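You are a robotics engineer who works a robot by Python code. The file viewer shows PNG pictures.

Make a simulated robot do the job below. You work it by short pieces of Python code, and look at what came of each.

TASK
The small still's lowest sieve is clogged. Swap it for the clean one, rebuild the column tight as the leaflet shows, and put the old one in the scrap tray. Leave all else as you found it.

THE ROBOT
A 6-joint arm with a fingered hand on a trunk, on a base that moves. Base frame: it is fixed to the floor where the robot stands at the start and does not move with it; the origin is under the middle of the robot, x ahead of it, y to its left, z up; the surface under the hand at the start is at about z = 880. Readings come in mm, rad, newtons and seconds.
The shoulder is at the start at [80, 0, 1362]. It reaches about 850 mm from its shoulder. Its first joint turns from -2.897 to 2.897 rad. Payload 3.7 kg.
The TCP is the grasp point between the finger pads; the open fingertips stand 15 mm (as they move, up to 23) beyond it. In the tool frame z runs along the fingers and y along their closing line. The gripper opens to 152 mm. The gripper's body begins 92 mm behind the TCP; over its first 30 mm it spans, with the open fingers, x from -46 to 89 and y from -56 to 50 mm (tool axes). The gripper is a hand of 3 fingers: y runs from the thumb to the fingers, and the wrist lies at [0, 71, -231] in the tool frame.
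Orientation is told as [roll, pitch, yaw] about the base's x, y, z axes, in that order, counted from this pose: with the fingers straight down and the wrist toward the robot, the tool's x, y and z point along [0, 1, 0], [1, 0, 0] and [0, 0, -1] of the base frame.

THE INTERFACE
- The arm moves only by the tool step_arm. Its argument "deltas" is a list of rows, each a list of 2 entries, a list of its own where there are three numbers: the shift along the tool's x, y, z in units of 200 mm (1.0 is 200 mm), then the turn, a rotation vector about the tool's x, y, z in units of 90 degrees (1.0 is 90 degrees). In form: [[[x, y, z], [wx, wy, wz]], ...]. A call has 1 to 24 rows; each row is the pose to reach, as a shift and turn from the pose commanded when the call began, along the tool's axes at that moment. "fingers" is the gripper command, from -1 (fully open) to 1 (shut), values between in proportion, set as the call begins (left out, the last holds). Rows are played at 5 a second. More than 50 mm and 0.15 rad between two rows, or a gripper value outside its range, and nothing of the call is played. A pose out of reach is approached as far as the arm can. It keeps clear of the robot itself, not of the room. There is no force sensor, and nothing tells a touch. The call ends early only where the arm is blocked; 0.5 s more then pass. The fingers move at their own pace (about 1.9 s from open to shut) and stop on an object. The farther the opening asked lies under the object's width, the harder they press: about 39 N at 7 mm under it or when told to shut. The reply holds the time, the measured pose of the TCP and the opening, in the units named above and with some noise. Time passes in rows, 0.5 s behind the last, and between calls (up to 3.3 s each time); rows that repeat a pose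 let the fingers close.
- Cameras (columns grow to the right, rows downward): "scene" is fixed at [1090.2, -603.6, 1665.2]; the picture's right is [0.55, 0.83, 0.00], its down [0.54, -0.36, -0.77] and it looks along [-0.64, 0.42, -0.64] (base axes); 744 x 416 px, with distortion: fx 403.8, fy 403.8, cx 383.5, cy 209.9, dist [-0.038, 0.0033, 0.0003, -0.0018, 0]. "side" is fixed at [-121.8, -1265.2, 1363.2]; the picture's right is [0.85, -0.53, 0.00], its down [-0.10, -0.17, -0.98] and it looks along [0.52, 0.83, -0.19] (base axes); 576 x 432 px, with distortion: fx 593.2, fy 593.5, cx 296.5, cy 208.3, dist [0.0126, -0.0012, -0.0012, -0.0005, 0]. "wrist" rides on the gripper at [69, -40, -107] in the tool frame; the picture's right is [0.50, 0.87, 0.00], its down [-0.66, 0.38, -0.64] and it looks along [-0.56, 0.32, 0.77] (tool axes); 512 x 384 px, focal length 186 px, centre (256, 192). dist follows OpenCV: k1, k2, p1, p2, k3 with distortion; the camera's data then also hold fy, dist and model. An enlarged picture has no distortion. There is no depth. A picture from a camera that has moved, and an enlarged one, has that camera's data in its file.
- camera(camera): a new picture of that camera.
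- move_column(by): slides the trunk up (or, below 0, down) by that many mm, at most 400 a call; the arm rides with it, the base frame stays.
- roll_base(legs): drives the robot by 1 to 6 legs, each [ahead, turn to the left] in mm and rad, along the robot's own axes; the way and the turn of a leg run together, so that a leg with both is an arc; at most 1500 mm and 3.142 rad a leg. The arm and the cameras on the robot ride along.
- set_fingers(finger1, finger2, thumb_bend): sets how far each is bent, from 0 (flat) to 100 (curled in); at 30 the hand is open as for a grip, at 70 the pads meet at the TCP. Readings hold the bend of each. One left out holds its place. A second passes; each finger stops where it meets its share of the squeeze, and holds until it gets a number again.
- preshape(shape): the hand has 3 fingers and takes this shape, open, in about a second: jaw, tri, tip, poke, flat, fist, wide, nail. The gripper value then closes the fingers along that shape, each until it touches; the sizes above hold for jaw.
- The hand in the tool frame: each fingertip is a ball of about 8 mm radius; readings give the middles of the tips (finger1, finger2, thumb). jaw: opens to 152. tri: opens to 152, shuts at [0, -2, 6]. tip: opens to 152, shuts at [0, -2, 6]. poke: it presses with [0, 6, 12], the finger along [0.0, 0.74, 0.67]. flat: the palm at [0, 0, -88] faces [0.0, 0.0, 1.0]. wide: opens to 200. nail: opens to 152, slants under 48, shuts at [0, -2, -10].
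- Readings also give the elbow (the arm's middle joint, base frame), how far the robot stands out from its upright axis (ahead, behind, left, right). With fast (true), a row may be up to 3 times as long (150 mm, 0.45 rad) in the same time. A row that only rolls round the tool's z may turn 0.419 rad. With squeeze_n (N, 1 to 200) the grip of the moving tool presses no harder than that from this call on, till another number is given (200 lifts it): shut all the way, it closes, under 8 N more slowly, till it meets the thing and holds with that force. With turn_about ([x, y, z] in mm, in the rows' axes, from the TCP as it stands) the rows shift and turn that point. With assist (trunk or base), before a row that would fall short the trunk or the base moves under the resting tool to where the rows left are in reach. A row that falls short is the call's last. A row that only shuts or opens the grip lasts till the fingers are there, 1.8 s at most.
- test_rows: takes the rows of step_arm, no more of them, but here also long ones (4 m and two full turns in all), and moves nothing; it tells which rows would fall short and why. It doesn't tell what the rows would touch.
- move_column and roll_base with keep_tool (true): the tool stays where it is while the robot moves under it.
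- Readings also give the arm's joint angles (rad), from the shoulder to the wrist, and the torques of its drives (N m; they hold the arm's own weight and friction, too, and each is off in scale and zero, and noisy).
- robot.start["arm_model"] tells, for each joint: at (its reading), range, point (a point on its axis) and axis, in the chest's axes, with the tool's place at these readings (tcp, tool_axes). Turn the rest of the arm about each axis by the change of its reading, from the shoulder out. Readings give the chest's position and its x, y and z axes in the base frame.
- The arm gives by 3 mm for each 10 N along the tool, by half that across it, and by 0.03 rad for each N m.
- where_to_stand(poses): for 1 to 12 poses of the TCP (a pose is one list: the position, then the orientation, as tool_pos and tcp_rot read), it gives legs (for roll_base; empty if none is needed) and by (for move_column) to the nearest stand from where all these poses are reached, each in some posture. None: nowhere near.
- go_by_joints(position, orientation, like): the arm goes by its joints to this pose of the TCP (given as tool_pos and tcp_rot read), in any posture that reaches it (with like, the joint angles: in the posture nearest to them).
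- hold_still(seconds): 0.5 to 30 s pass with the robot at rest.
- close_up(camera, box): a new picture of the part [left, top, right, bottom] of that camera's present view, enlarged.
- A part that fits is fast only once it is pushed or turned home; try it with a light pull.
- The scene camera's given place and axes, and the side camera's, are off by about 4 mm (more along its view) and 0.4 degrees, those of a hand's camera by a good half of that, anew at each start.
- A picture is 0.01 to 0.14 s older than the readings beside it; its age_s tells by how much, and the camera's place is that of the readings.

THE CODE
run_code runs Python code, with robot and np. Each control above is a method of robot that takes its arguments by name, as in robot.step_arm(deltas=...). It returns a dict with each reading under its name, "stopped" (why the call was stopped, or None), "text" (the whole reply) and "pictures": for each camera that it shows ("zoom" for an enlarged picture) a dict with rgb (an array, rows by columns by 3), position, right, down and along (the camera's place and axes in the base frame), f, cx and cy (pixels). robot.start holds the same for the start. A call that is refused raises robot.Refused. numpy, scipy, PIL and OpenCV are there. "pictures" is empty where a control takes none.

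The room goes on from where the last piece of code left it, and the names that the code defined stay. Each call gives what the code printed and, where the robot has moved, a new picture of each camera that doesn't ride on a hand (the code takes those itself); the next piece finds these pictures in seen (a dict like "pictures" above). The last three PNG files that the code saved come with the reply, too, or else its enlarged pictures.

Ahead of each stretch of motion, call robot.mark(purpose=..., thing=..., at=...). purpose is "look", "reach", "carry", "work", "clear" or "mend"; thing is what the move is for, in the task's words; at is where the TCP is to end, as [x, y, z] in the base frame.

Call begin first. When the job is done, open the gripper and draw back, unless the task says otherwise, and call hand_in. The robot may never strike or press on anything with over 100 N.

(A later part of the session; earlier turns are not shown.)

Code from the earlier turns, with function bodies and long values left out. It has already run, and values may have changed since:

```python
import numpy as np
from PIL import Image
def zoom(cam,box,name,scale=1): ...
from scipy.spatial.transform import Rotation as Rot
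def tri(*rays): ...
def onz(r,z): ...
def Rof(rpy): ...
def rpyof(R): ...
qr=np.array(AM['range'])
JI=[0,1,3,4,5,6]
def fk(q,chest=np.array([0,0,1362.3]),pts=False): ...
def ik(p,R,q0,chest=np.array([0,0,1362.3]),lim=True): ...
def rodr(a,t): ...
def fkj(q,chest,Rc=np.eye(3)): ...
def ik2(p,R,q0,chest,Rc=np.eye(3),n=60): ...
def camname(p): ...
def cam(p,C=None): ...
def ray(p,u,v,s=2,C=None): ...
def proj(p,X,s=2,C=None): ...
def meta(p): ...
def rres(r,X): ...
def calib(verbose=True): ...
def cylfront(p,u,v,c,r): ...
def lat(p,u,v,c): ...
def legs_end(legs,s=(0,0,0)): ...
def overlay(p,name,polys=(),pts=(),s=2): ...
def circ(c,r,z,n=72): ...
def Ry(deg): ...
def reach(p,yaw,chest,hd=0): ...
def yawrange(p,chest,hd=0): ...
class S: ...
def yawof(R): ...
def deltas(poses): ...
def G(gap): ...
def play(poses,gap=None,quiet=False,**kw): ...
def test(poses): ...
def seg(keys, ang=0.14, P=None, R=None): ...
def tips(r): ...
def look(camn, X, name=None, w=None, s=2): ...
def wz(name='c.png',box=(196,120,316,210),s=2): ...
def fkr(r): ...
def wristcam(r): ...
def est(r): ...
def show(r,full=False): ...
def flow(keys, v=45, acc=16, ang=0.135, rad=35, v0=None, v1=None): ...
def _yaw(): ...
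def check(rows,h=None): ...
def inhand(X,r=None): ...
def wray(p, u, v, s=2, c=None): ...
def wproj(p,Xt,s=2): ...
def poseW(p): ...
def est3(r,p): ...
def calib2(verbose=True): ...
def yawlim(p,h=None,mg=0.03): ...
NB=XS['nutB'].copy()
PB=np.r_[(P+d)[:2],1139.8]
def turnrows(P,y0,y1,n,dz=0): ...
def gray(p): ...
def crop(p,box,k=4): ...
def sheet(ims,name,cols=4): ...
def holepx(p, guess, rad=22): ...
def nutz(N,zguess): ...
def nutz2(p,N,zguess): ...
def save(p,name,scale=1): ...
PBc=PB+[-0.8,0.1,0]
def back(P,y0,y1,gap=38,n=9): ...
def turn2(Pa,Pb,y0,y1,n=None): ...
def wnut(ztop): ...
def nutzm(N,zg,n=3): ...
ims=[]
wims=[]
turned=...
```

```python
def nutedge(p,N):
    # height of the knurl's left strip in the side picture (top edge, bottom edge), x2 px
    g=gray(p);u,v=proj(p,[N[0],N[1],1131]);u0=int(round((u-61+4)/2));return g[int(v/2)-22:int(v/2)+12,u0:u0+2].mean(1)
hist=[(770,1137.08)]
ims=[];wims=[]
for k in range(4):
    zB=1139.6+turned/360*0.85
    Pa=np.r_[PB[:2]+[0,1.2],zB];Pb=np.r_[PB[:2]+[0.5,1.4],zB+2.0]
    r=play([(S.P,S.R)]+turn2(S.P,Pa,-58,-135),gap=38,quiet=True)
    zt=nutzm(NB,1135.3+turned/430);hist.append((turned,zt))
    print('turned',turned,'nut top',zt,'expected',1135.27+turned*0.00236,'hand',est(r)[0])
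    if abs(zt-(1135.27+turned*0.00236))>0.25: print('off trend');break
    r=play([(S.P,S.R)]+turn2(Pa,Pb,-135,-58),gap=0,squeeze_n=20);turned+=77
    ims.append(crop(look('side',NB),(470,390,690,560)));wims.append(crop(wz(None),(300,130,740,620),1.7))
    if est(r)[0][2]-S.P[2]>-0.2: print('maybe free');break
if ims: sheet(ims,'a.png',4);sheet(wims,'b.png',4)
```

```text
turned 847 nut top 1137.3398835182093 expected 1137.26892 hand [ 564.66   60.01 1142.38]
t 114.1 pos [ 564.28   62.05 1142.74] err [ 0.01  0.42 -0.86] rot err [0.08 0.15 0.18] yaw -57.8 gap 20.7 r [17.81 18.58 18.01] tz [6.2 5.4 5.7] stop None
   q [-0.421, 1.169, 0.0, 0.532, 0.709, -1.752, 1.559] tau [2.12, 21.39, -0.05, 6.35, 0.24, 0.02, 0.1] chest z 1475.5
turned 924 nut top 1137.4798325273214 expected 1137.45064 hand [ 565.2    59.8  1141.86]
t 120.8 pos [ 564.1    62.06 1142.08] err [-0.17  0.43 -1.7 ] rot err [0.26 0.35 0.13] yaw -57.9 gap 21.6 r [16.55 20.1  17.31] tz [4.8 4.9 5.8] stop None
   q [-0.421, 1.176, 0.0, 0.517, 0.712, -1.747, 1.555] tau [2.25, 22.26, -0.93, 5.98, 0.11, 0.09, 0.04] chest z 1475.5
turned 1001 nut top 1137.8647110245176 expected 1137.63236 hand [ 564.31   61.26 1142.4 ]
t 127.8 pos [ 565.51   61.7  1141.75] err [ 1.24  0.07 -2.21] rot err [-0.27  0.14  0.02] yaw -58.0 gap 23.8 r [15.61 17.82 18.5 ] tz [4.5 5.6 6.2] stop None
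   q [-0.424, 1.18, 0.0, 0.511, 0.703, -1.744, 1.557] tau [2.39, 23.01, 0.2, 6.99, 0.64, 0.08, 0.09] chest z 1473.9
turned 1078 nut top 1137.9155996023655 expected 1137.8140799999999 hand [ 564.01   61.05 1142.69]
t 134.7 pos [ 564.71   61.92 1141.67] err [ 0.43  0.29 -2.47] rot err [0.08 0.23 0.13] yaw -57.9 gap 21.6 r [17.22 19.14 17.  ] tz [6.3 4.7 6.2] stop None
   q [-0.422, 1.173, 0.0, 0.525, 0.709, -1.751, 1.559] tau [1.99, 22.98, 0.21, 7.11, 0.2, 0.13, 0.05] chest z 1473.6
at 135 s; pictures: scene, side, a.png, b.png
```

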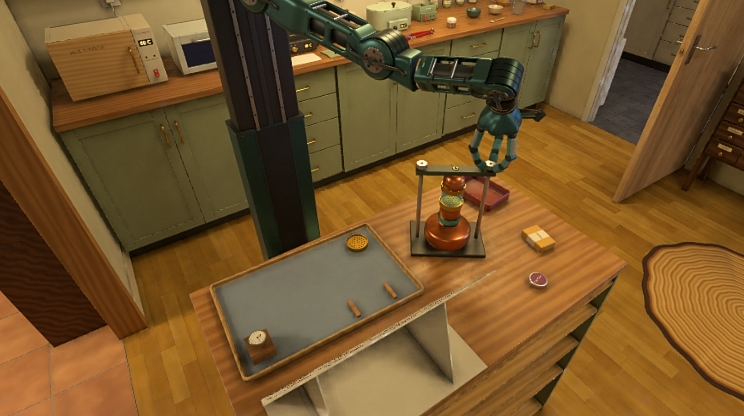

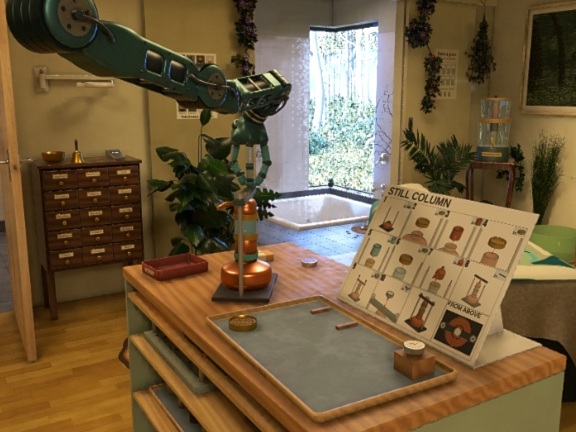

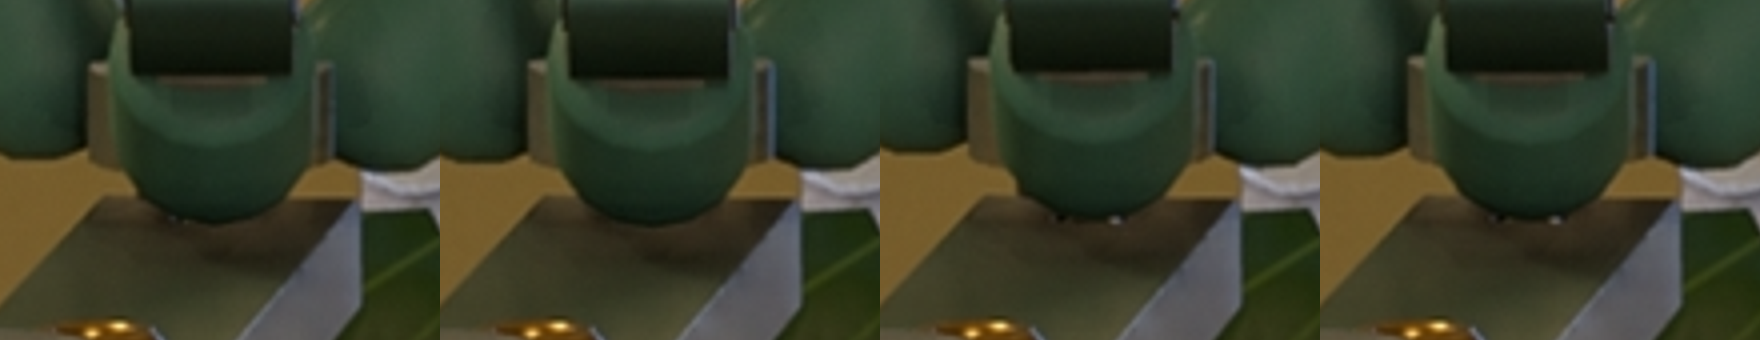

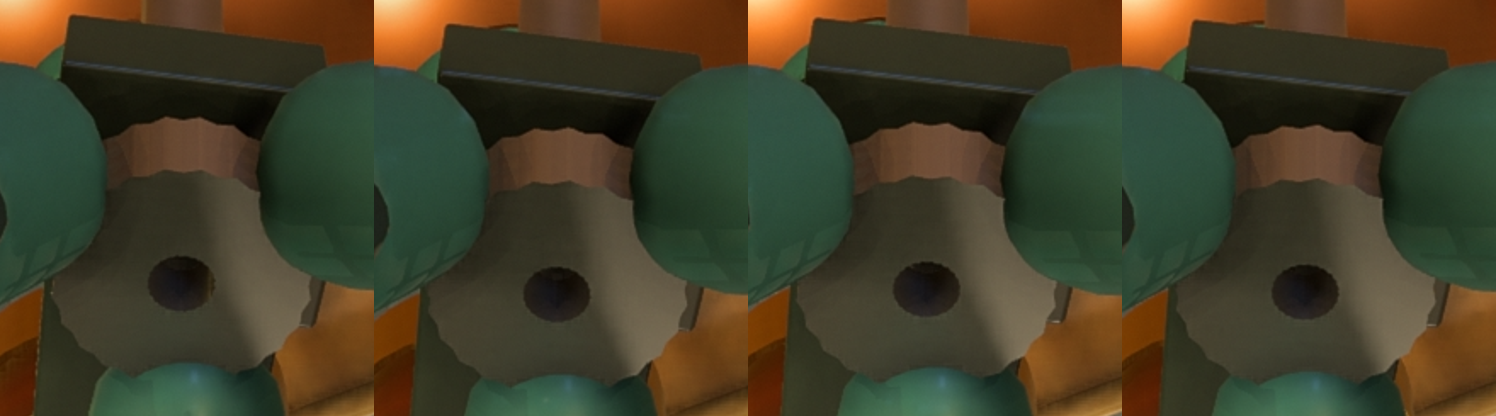

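```python
NBc=PB[:2]+[0.3,0.8];ys=-130
def ev(deg): return np.array([np.cos(np.radians(deg)),np.sin(np.radians(deg))])
def spinP(N,ys,ph,z,rad=9,rt=27.5): return np.r_[N+rad*ev(ph)-rt*ev(ys+180),z]
ztop=1138.1
p0=S.P.copy();pe=spinP(NBc,ys,50,ztop+13)
Ps=[p0+[0,0,5],p0+[0,0,12],p0+[0,0,17]]
top=p0[2]+17
for k in (0.2,0.55,0.85,1): Ps.append(np.r_[p0[:2]+(pe[:2]-p0[:2])*k,top])
for k in (0.5,0.8,1): Ps.append(np.r_[pe[:2],top+(pe[2]-top)*k])
yy=np.r_[np.linspace(-58,ys,10)[1:],ys]
rows=[(S.P,S.R)]+[(P,Ry(y)) for P,y in zip(Ps,yy)]
if check(rows):
    r=play(rows,gap=38)
    a=look('scene',NB,'a.png');b=look('side',NB,'b.png');w=wz(box=(170,110,310,215))
```

```text
rows 11 bad [] margin 0.161 q end [-0.49  0.79  0.    1.4   0.24 -1.53  2.84]
t 137.9 pos [ 552.85   46.1  1153.89] err [ 0.67 -0.76  2.79] rot err [0.39 0.05 0.  ] yaw -130.0 gap 38.2 r [25.88 26.84 27.2 ] tz [6.5 5.4 6.3] stop None
   q [-0.483, 0.798, 0.0, 1.388, 0.244, -1.522, 2.84] tau [0.17, 14.84, -0.65, 3.43, -0.16, 0.35, 0.2] chest z 1474.6
at 138 s; pictures: scene, side, a.png, b.png, c.png
```

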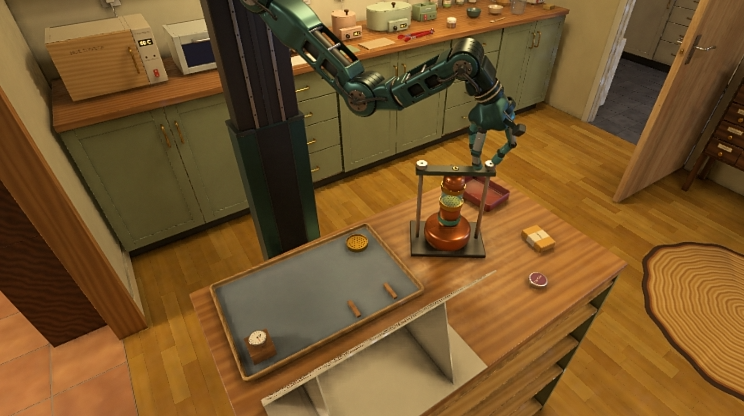

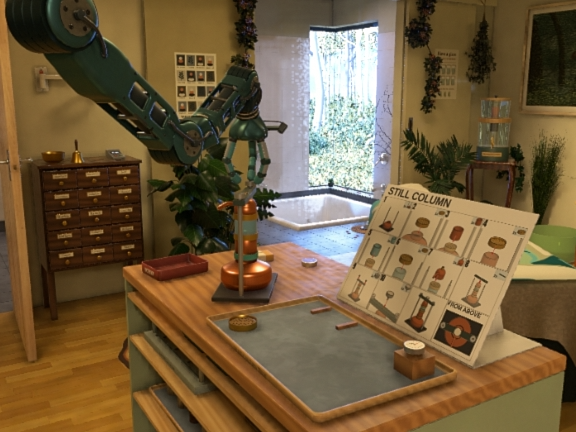

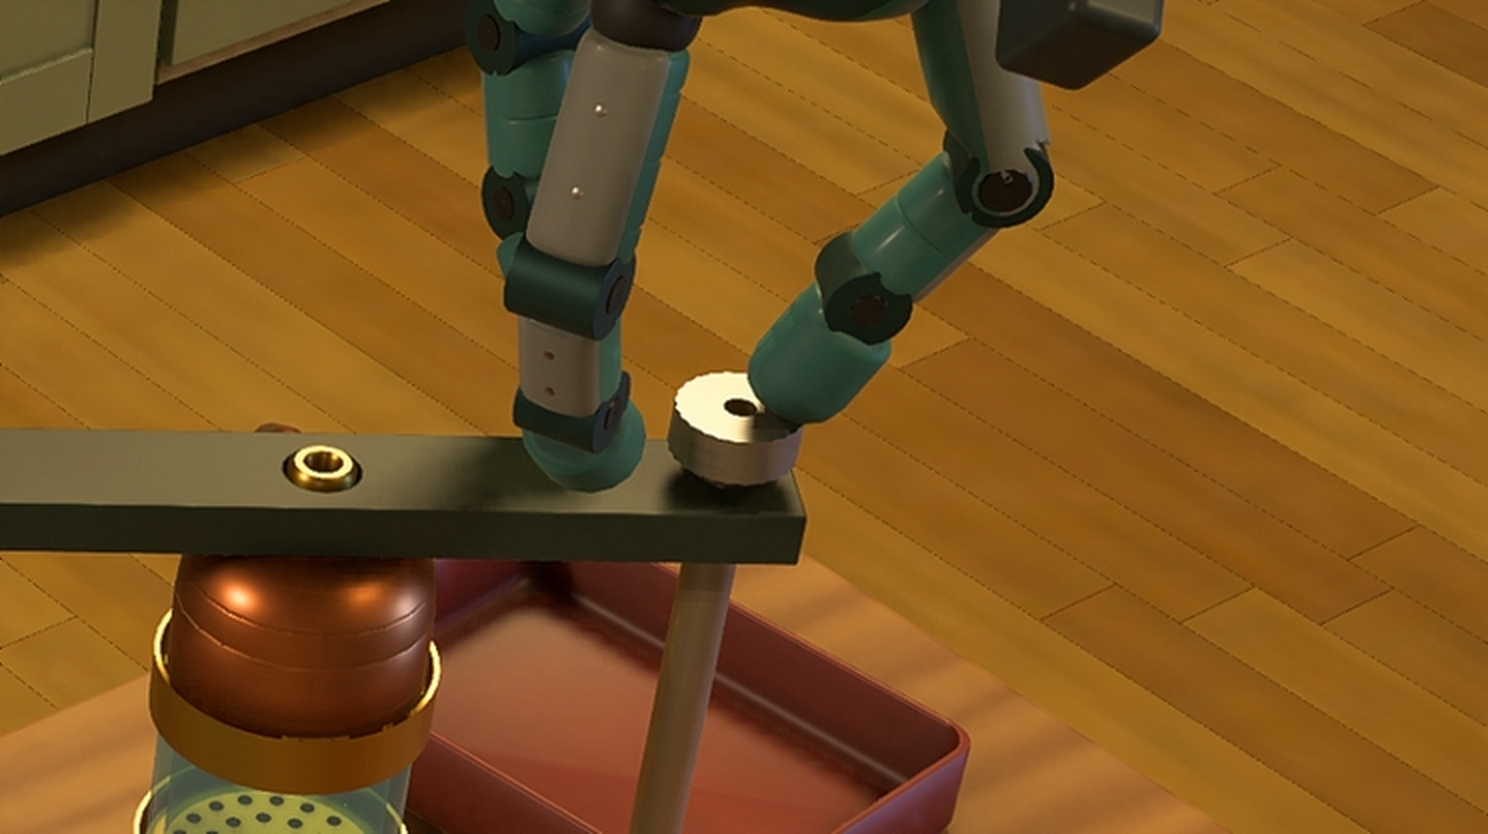

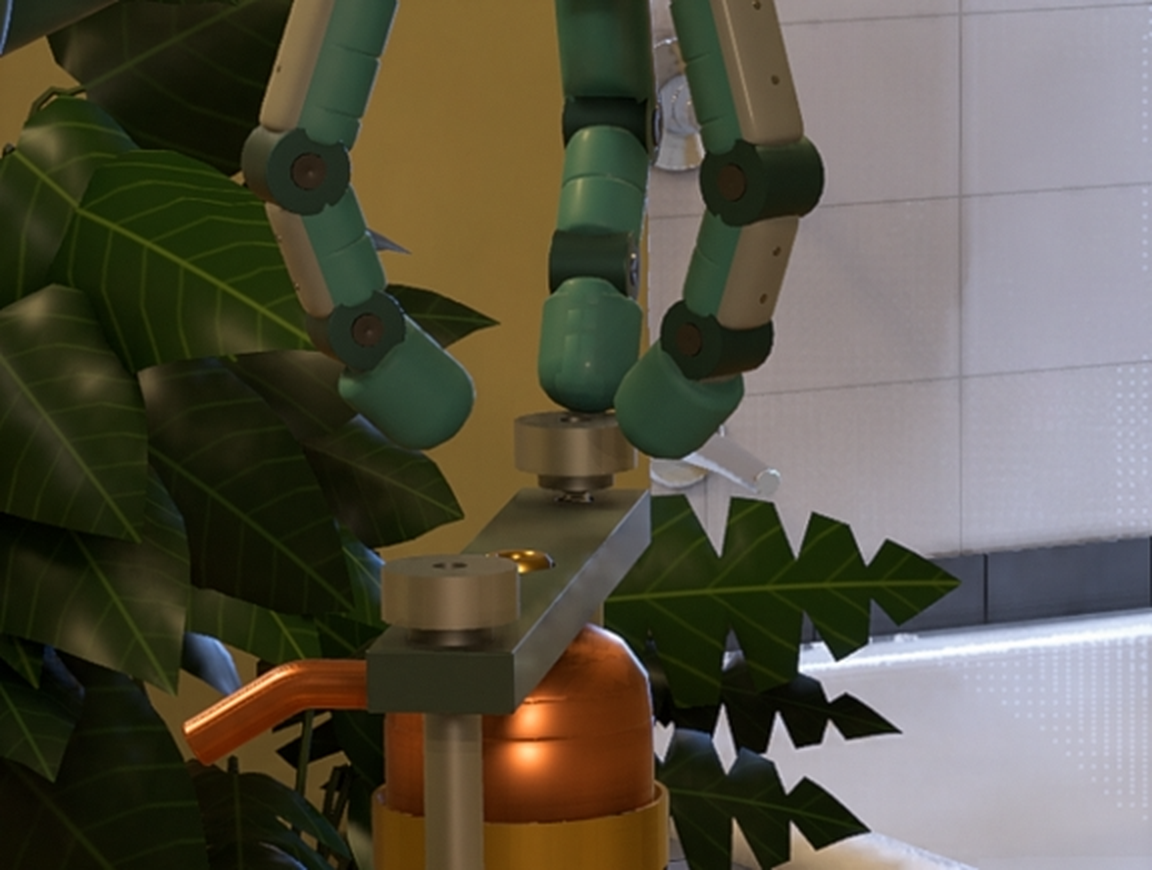

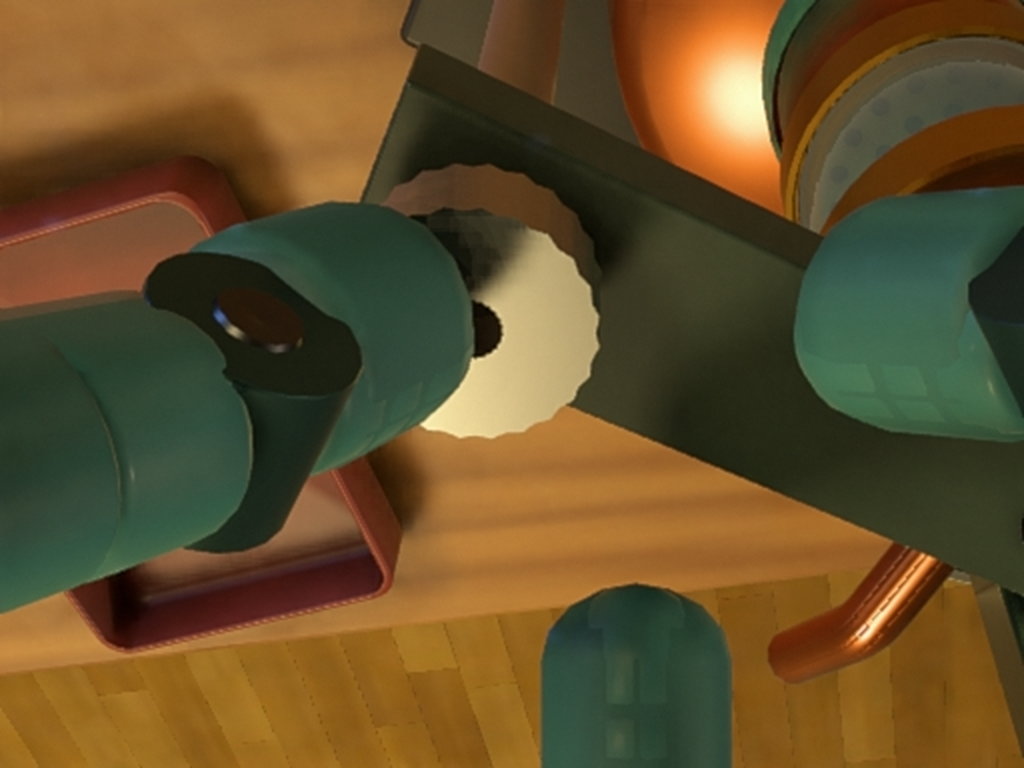

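```python
def spin(N,ys,ph0,turns,z0,dz,n_per=10,rad=9,rt=29.5):
    n=int(round(abs(turns)*n_per))
    return [(spinP(N,ys,ph0+360*turns*k/n,z0+dz*k/n,rad,rt),Ry(ys)) for k in range(1,n+1)]
print('before',nutzm(NB,1138.1))
r=play(spin(NBc,ys,50,2,S.P[2]+0.3,1.8))
a=look('scene',NB,'a.png');b=look('side',NB,'b.png');w=wz(box=(170,110,310,215))
```

```text
before 1137.0817347172674
t 142.3 pos [ 552.05   44.14 1154.32] err [ 1.15 -1.19  1.12] rot err [ 0.05  0.28 -0.03] yaw -130.0 gap 37.6 r [25.88 26.84 27.2 ] tz [6.5 5.4 6.3] stop None
   q [-0.483, 0.799, 0.0, 1.389, 0.241, -1.531, 2.84] tau [0.68, 13.85, -0.21, 4.58, -0.06, 0.3, 0.2] chest z 1474.5
at 142 s; pictures: scene, side, a.png, b.png, c.png
```

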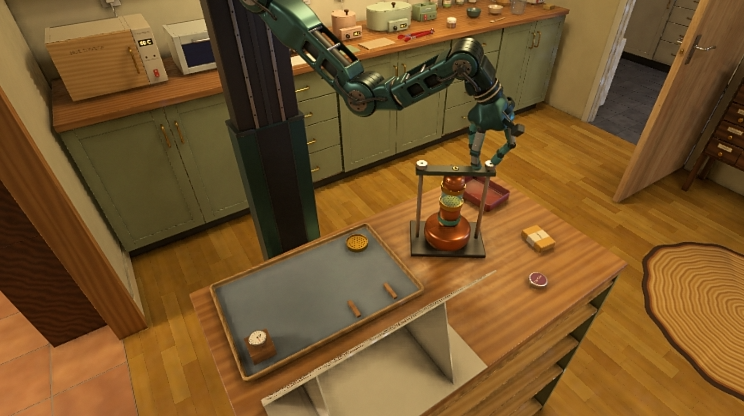

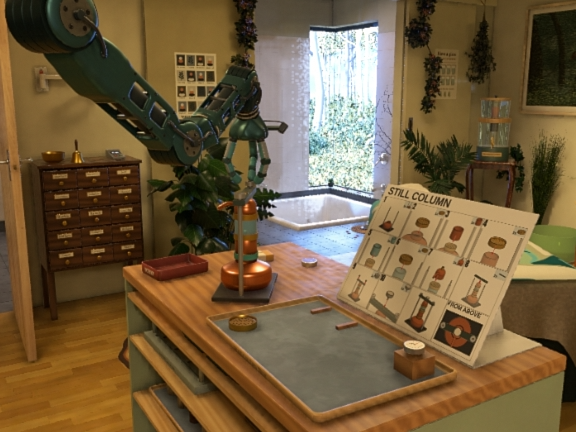

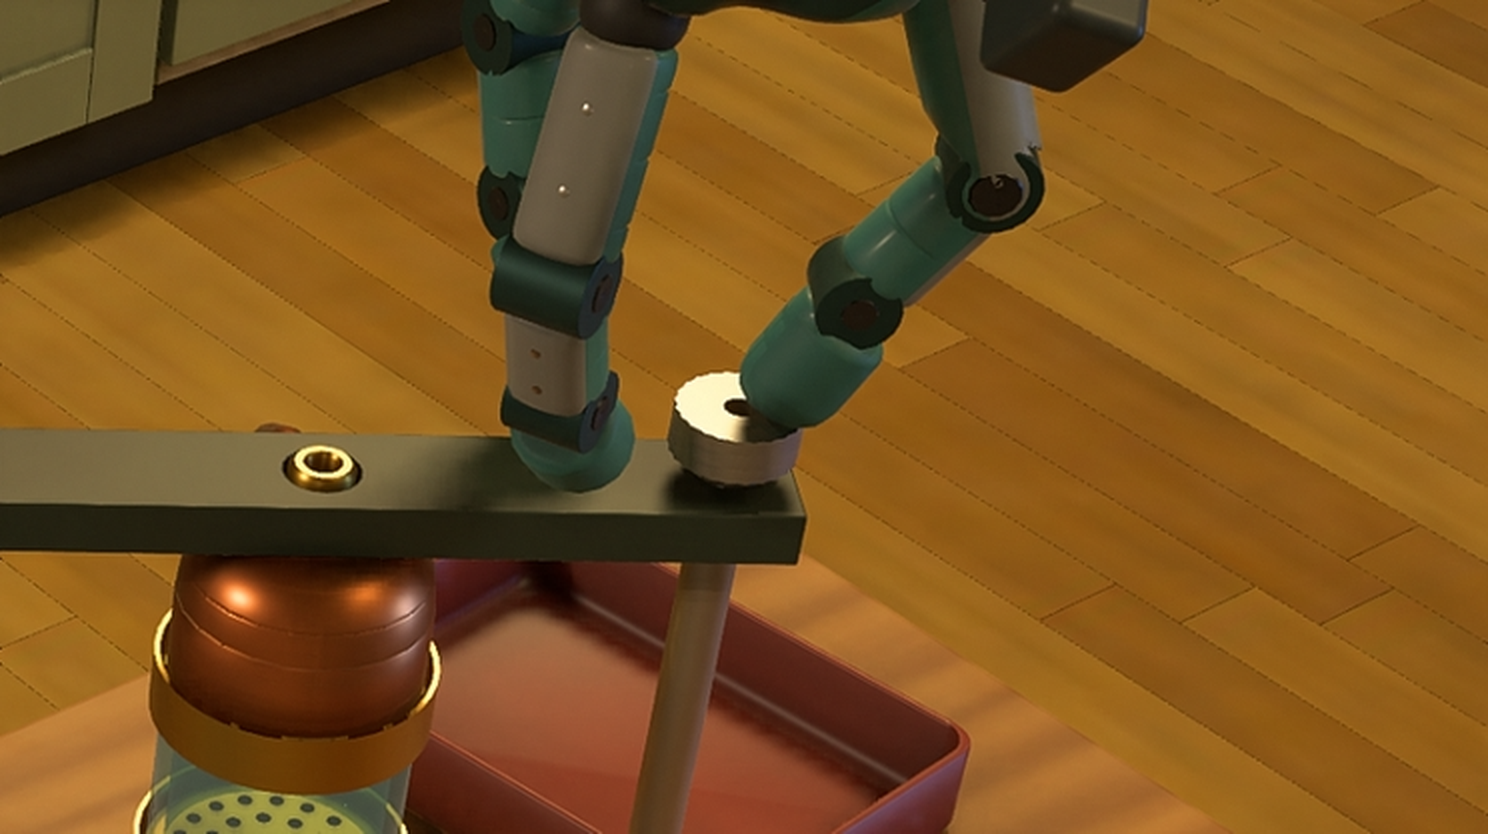

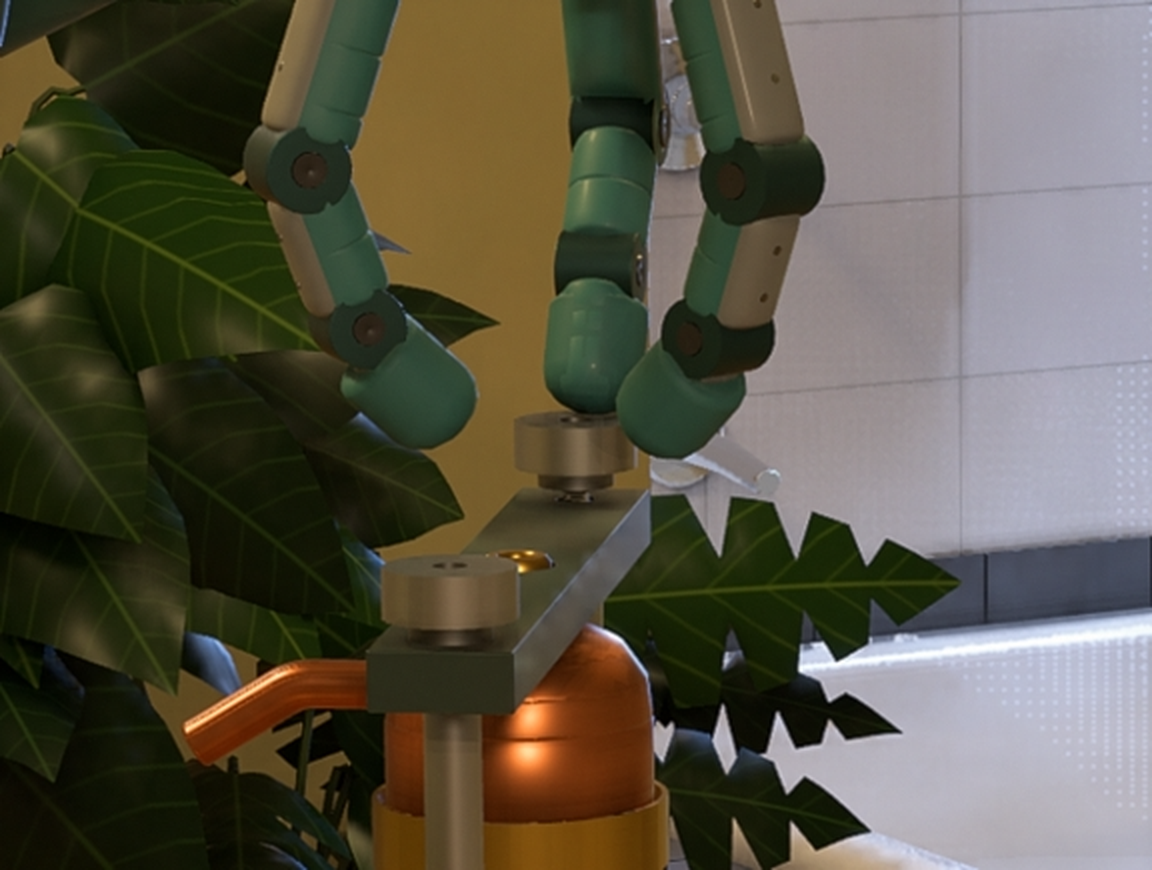

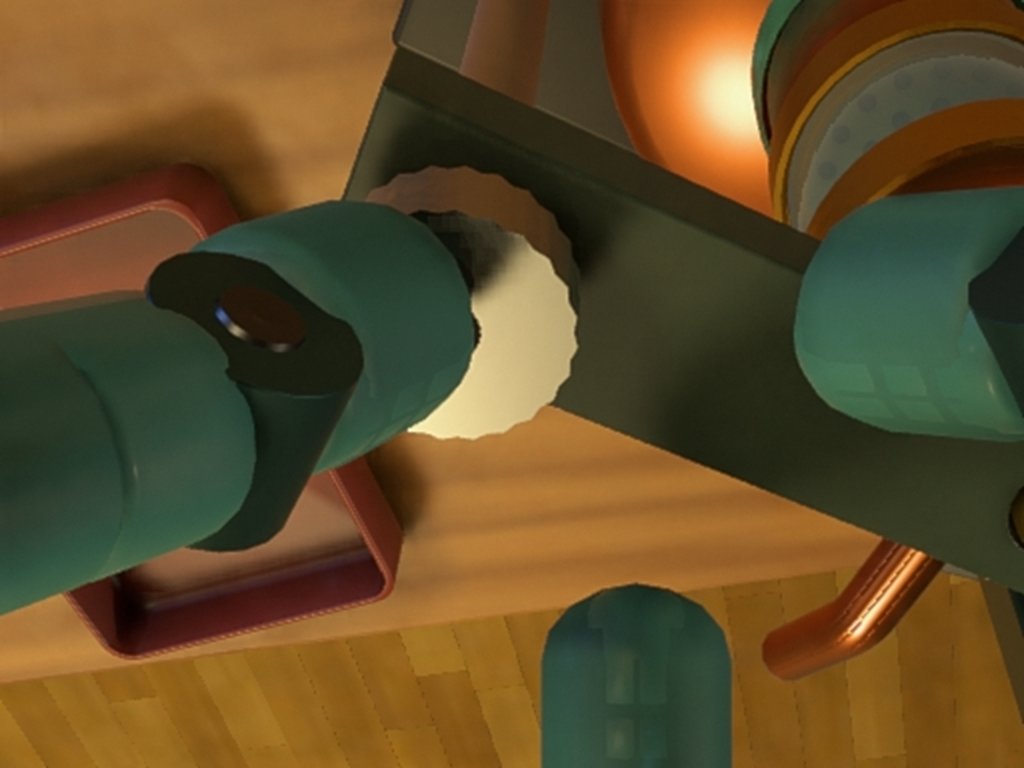

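```python
p0=S.P.copy();Pa=np.r_[PB[:2]+[0,1.4],1142.4]
rows=seg([(p0+[0,0,5],-131,5),(np.r_[Pa[:2],p0[2]+5],-135,8),(Pa,-135,6)])
r=play(rows)
print('nut top',nutzm(NB,1138.1))
Pb=np.r_[PB[:2]+[0.5,1.4],1142.4+3]
r=play([(S.P,S.R)]+turn2(Pa,Pb,-135,-58),gap=0,squeeze_n=20);turned+=77
b=look('side',NB,'b.png');w=wz()
```

```text
t 144.1 pos [ 563.97   61.53 1142.93] err [ 0.19 -0.1   0.53] rot err [0.11 0.3  0.12] yaw -134.9 gap 38.1 r [25.88 26.84 27.2 ] tz [6.5 5.4 6.3] stop None
   q [-0.51, 0.834, 0.0, 1.269, 0.175, -1.428, 2.915] tau [0.91, 16.51, -0.1, 5.76, -0.07, 0.48, 0.22] chest z 1474.4
nut top 1138.2757827198377
t 147.7 pos [ 564.92   61.69 1143.33] err [ 0.64  0.06 -2.07] rot err [-0.04  0.33  0.06] yaw -57.9 gap 22.8 r [17.09 18.88 18.4 ] tz [6.1 5.4 5.1] stop None
   q [-0.422, 1.182, 0.0, 0.508, 0.707, -1.745, 1.557] tau [0.97, 21.97, -0.27, 6.34, 0.59, -0.04, 0.26] chest z 1474.9
at 148 s; pictures: scene, side, b.png, c.png
```

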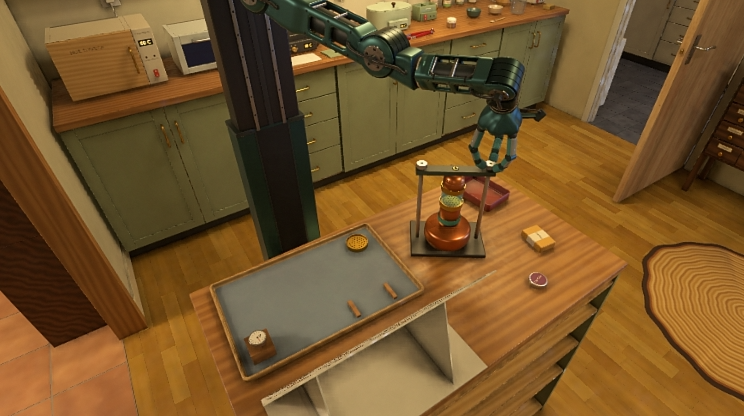

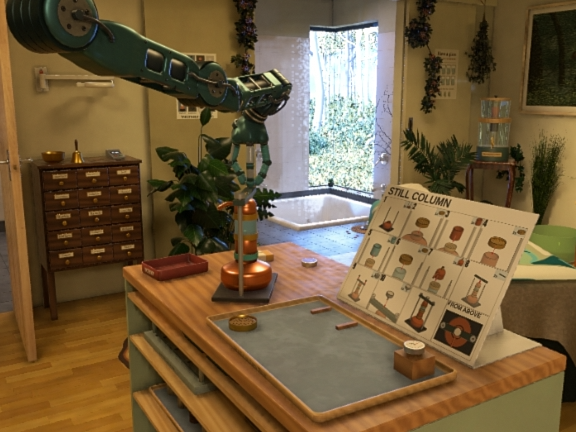

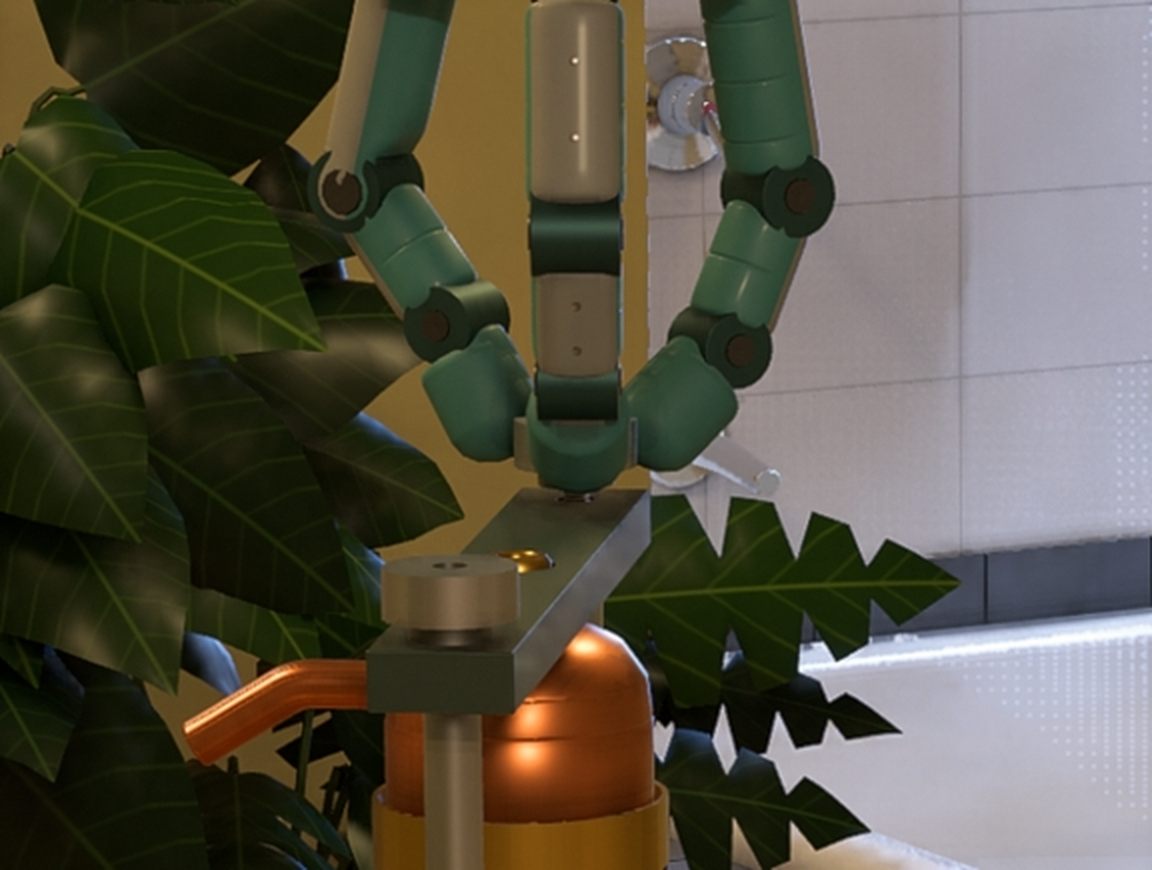

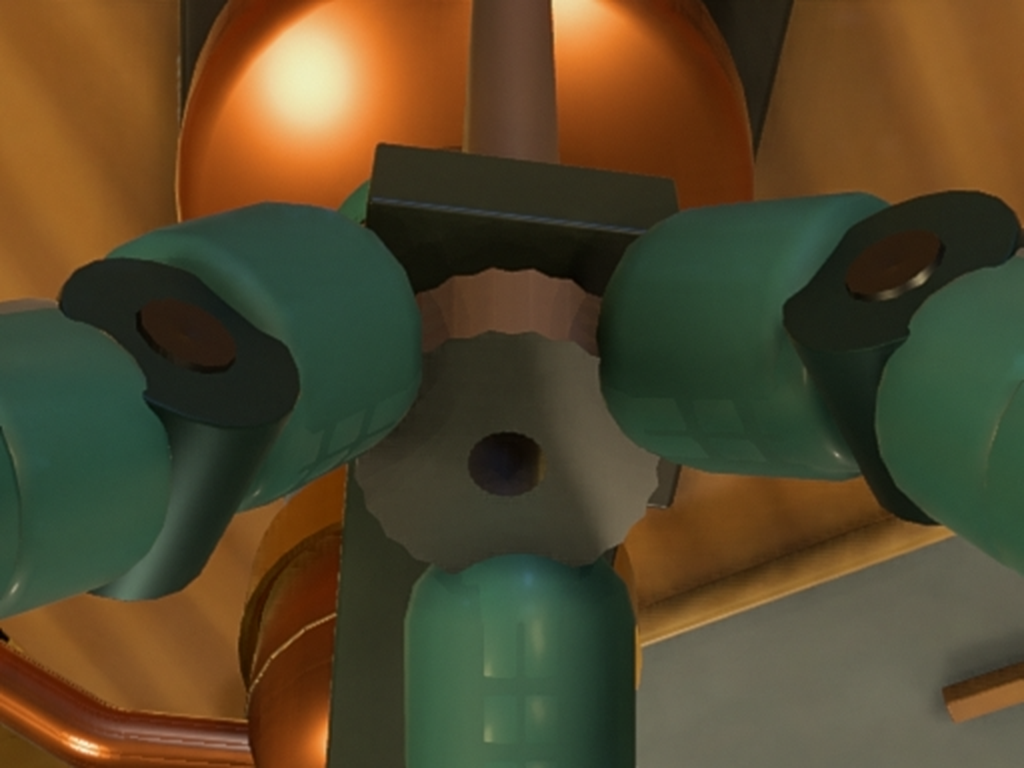

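```python
def Rt(yaw,tilt): return Ry(yaw)@Rot.from_rotvec([np.radians(tilt),0,0]).as_matrix()
print(Rt(0,10)@[0,71,-231])
def span(p,tilt,ch,Rc=np.eye(3),mg=0.03,q4=0.33):
    Sx=np.array(ch[:2])+Rc[:2,:2]@[80,0];az=np.degrees(np.arctan2(p[1]-Sx[1],p[0]-Sx[0]));hd=np.degrees(np.arctan2(Rc[1,0],Rc[0,0]))
    q=np.array([-np.radians(az-hd),0.8,0,1.4,0.3,-1.5,2.6]);ok=[]
    for rel in range(-174,175,3):
        q,e=ik2(np.array(p,float),Rt(az+rel,tilt),q,ch,Rc);m=np.minimum(q-qr[:,0],qr[:,1]-q)[JI];m[2]=q[3]-q4+mg
        if e<0.3 and m.min()>mg: ok.append(rel)
        elif ok: break
    return (ok[0],ok[-1]) if ok else None
sgn=-1 if (Rt(0,-10)@[0,71,-231])[0]<71 else 1;print(sgn)
for tilt in (0,5,8,10,12,14):
    print(tilt,[(d,span([80+d,0,1142],sgn*tilt,[0,0,1479])) for d in (440,500,530,545,560,575,587)])
```

```text
[110.03   0.   215.16]
-1
0 [(440, (-165, -123)), (500, (-168, -105)), (530, (-168, -96)), (545, (-168, -87)), (560, (-168, -75)), (575, (-168, -78)), (587, (-168, -87))]
5 [(440, (-165, -132)), (500, (-168, -108)), (530, (-168, -96)), (545, (-168, -90)), (560, (-168, -81)), (575, (-168, -66)), (587, (-168, -81))]
8 [(440, (-165, -135)), (500, (-168, -111)), (530, (-168, -99)), (545, (-168, -90)), (560, (-168, -81)), (575, (-168, -54)), (587, (-168, -75))]
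10 [(440, (-165, -141)), (500, (-168, -111)), (530, (-168, -99)), (545, (-168, -90)), (560, (-168, -81)), (575, (-168, -63)), (587, (-168, -69))]
12 [(440, (-165, -144)), (500, (-168, -114)), (530, (-168, -99)), (545, (-168, -90)), (560, (-168, -81)), (575, (-168, -69)), (587, (-168, -60))]
14 [(440, (-165, -150)), (500, (-168, -114)), (530, (-168, -99)), (545, (-168, -93)), (560, (-168, -81)), (575, (-168, -69)), (587, (-168, -45))]
at 148 s; pictures: none, as the robot has not moved
```

```python
Y0,Y1=-137.5,-55
zt=1138.5
def stripz(p,N,zt):
    # top edge of the knurl's left strip in the side picture
    g=gray(p);u,v=proj(p,[N[0],N[1],zt]);return u,v
ims=[]
for k in range(5):
    Pa=np.r_[PB[:2]+[0,1.4],zt+4.0];Pb=np.r_[PB[:2]+[0.5,1.4],zt+6.4]
    r=play([(S.P,S.R)]+turn2(S.P,Pa,S.yaw(),Y0),gap=38,quiet=True)
    z2=nutzm(NB,zt);print('turned',turned,'nut top',round(z2,2),'expected',round(zt,2),'hand',est(r)[0]);hist.append((turned,z2))
    if abs(z2-zt)>0.4: print('off trend');break
    r=play([(S.P,S.R)]+turn2(Pa,Pb,Y0,Y1),gap=0,squeeze_n=20);turned+=Y1-Y0;zt+=0.205
    ims.append(crop(look('side',NB),(470,370,690,540)))
    if est(r)[0][2]-S.P[2]>-0.5: print('maybe free');break
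if ims: sheet(ims,'a.png',3)
```

```text
turned 1232 nut top 1138.41 expected 1138.5 hand [ 563.54   61.56 1143.2 ]
t 154.6 pos [ 562.8    61.54 1142.82] err [-1.47 -0.09 -2.08] rot err [0.02 0.59 0.24] yaw -54.8 gap 21.8 r [17.22 18.7  16.5 ] tz [5.2 5.6 6.7] stop None
   q [-0.424, 1.239, 0.0, 0.374, 0.7, -1.724, 1.466] tau [2.26, 22.6, -1.0, 6.65, 0.12, 0.57, -0.1] chest z 1474.4
turned 1314.5 nut top 1138.68 expected 1138.7 hand [ 565.53   60.94 1144.09]
t 161.6 pos [ 563.39   63.59 1143.98] err [-0.88  1.96 -1.13] rot err [ 0.2   0.47 -0.02] yaw -55.0 gap 18.6 r [18.36 20.11 15.31] tz [4.7 5.5 5.3] stop None
   q [-0.424, 1.234, 0.0, 0.389, 0.703, -1.726, 1.475] tau [3.05, 21.1, -0.39, 6.24, -0.32, 0.15, 0.04] chest z 1475.7
turned 1397.0 nut top 1138.82 expected 1138.91 hand [ 564.18   60.96 1141.59]
t 168.6 pos [ 564.57   61.06 1142.03] err [ 0.3  -0.57 -3.28] rot err [0.17 0.31 0.22] yaw -54.8 gap 21.4 r [16.86 17.92 17.8 ] tz [6.1 6.3 4.8] stop None
   q [-0.422, 1.22, 0.0, 0.422, 0.703, -1.742, 1.48] tau [1.79, 21.88, -0.52, 6.48, 0.37, 0.1, 0.06] chest z 1473.7
turned 1479.5 nut top 1139.15 expected 1139.11 hand [ 564.27   61.55 1143.49]
t 175.7 pos [ 564.9    61.37 1145.93] err [ 0.62 -0.26  0.41] rot err [ 0.35  0.23 -0.08] yaw -55.1 gap 20.3 r [17.98 18.38 16.8 ] tz [5.7 6.1 5. ] stop None
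   q [-0.422, 1.222, 0.0, 0.428, 0.705, -1.744, 1.489] tau [1.5, 20.36, -1.13, 5.49, 0.03, 0.42, 0.01] chest z 1473.7
maybe free
at 176 s; pictures: scene, side, a.png
```

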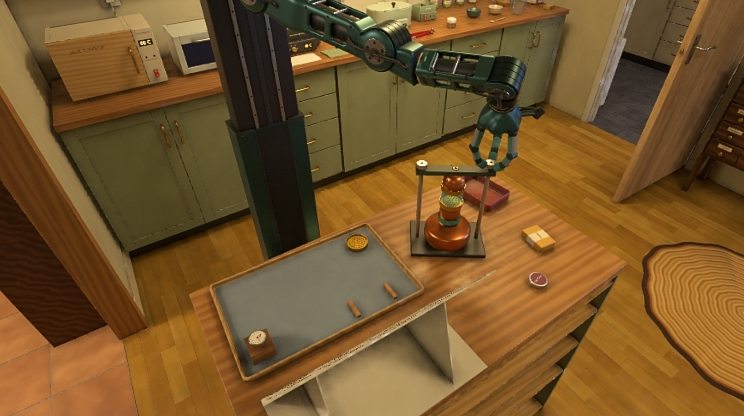

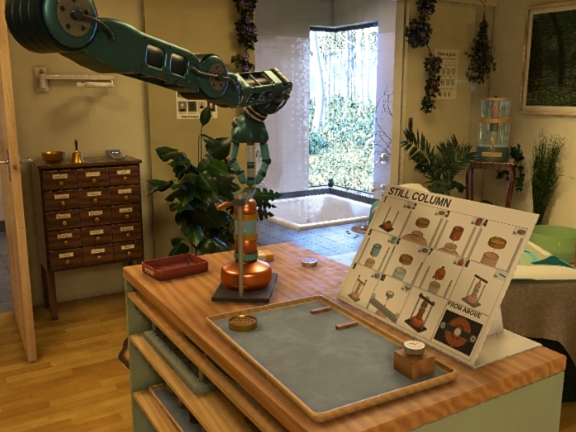

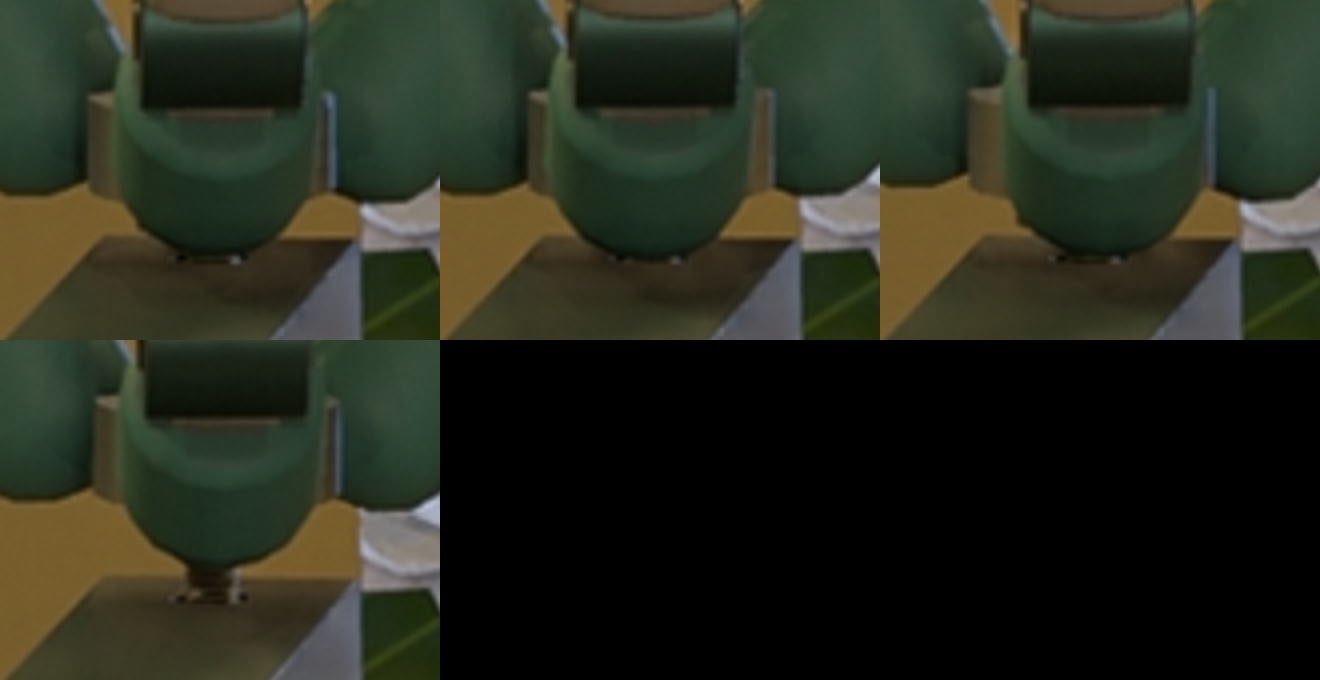

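```python
MATZ=884.3;MB=np.array([482,-250.])
robot.mark(purpose="carry",thing="far nut",at=[482,-250,903])
p0=S.P.copy();NBfree=dict(P=p0.copy(),est=est(S.last)[0])
rows=seg([(p0+[0,0,4],None,4),(p0+[0,0,10],-56,6),(p0+[0,0,19],-59,9)])
Psv,Rsv=S.P,S.R;S.P,S.R=rows[-1]
rows+=flow([([561,55,1182],-68),([510,-175,1182],-108),([*MB,1040],-118),([*MB,912],-120)],rad=60,v0=12,v1=6,acc=14)
S.P,S.R=Psv,Rsv
if check(rows):
    r=play(rows)
    a=look('scene',[*MB,905],'a.png');b=look('side',[*MB,905],'b.png');w=wz()
```

```text
rows 19 bad [9, 10, 11] margin 0.0 q end [ 0.17  0.26  0.    1.4   0.65 -1.41  1.91]
at 176 s; pictures: none, as the robot has not moved
```

```python
def chain(rows,fn):
    Psv,Rsv=S.P,S.R;S.P,S.R=rows[-1]
    try: return rows+fn()
    finally: S.P,S.R=Psv,Rsv
rows=seg([(p0+[0,0,4],None,4),(p0+[0,0,10],-57,6),(p0+[0,0,18],-62,9)])
rows=chain(rows,lambda:flow([([562,58,1174],-74),([512,-165,1172],-132),([*MB,1040],-132),([*MB,912],-130)],rad=50,v0=12,v1=6,acc=14))
if check(rows):
    r=play(rows)
    a=look('scene',[*MB,905],'a.png');b=look('side',[*MB,905],'b.png');w=wz()
```

```text
rows 21 bad [] margin 0.095 q end [ 0.16  0.23  0.    1.45  0.6  -1.32  2.08]
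t 180.4 pos [ 484.31 -249.93  912.71] err [2.31 0.07 0.71] rot err [-0.03  0.14 -0.05] yaw -130.0 gap 19.9 r [17.98 17.32 17.6 ] tz [5.7 6.8 6.8] stop None
   q [0.159, 0.236, 0.0, 1.44, 0.6, -1.314, 2.077] tau [0.27, 10.84, -0.37, 5.82, 0.31, 0.29, 0.11] chest z 1473.7
at 180 s; pictures: scene, side, a.png, b.png, c.png
```

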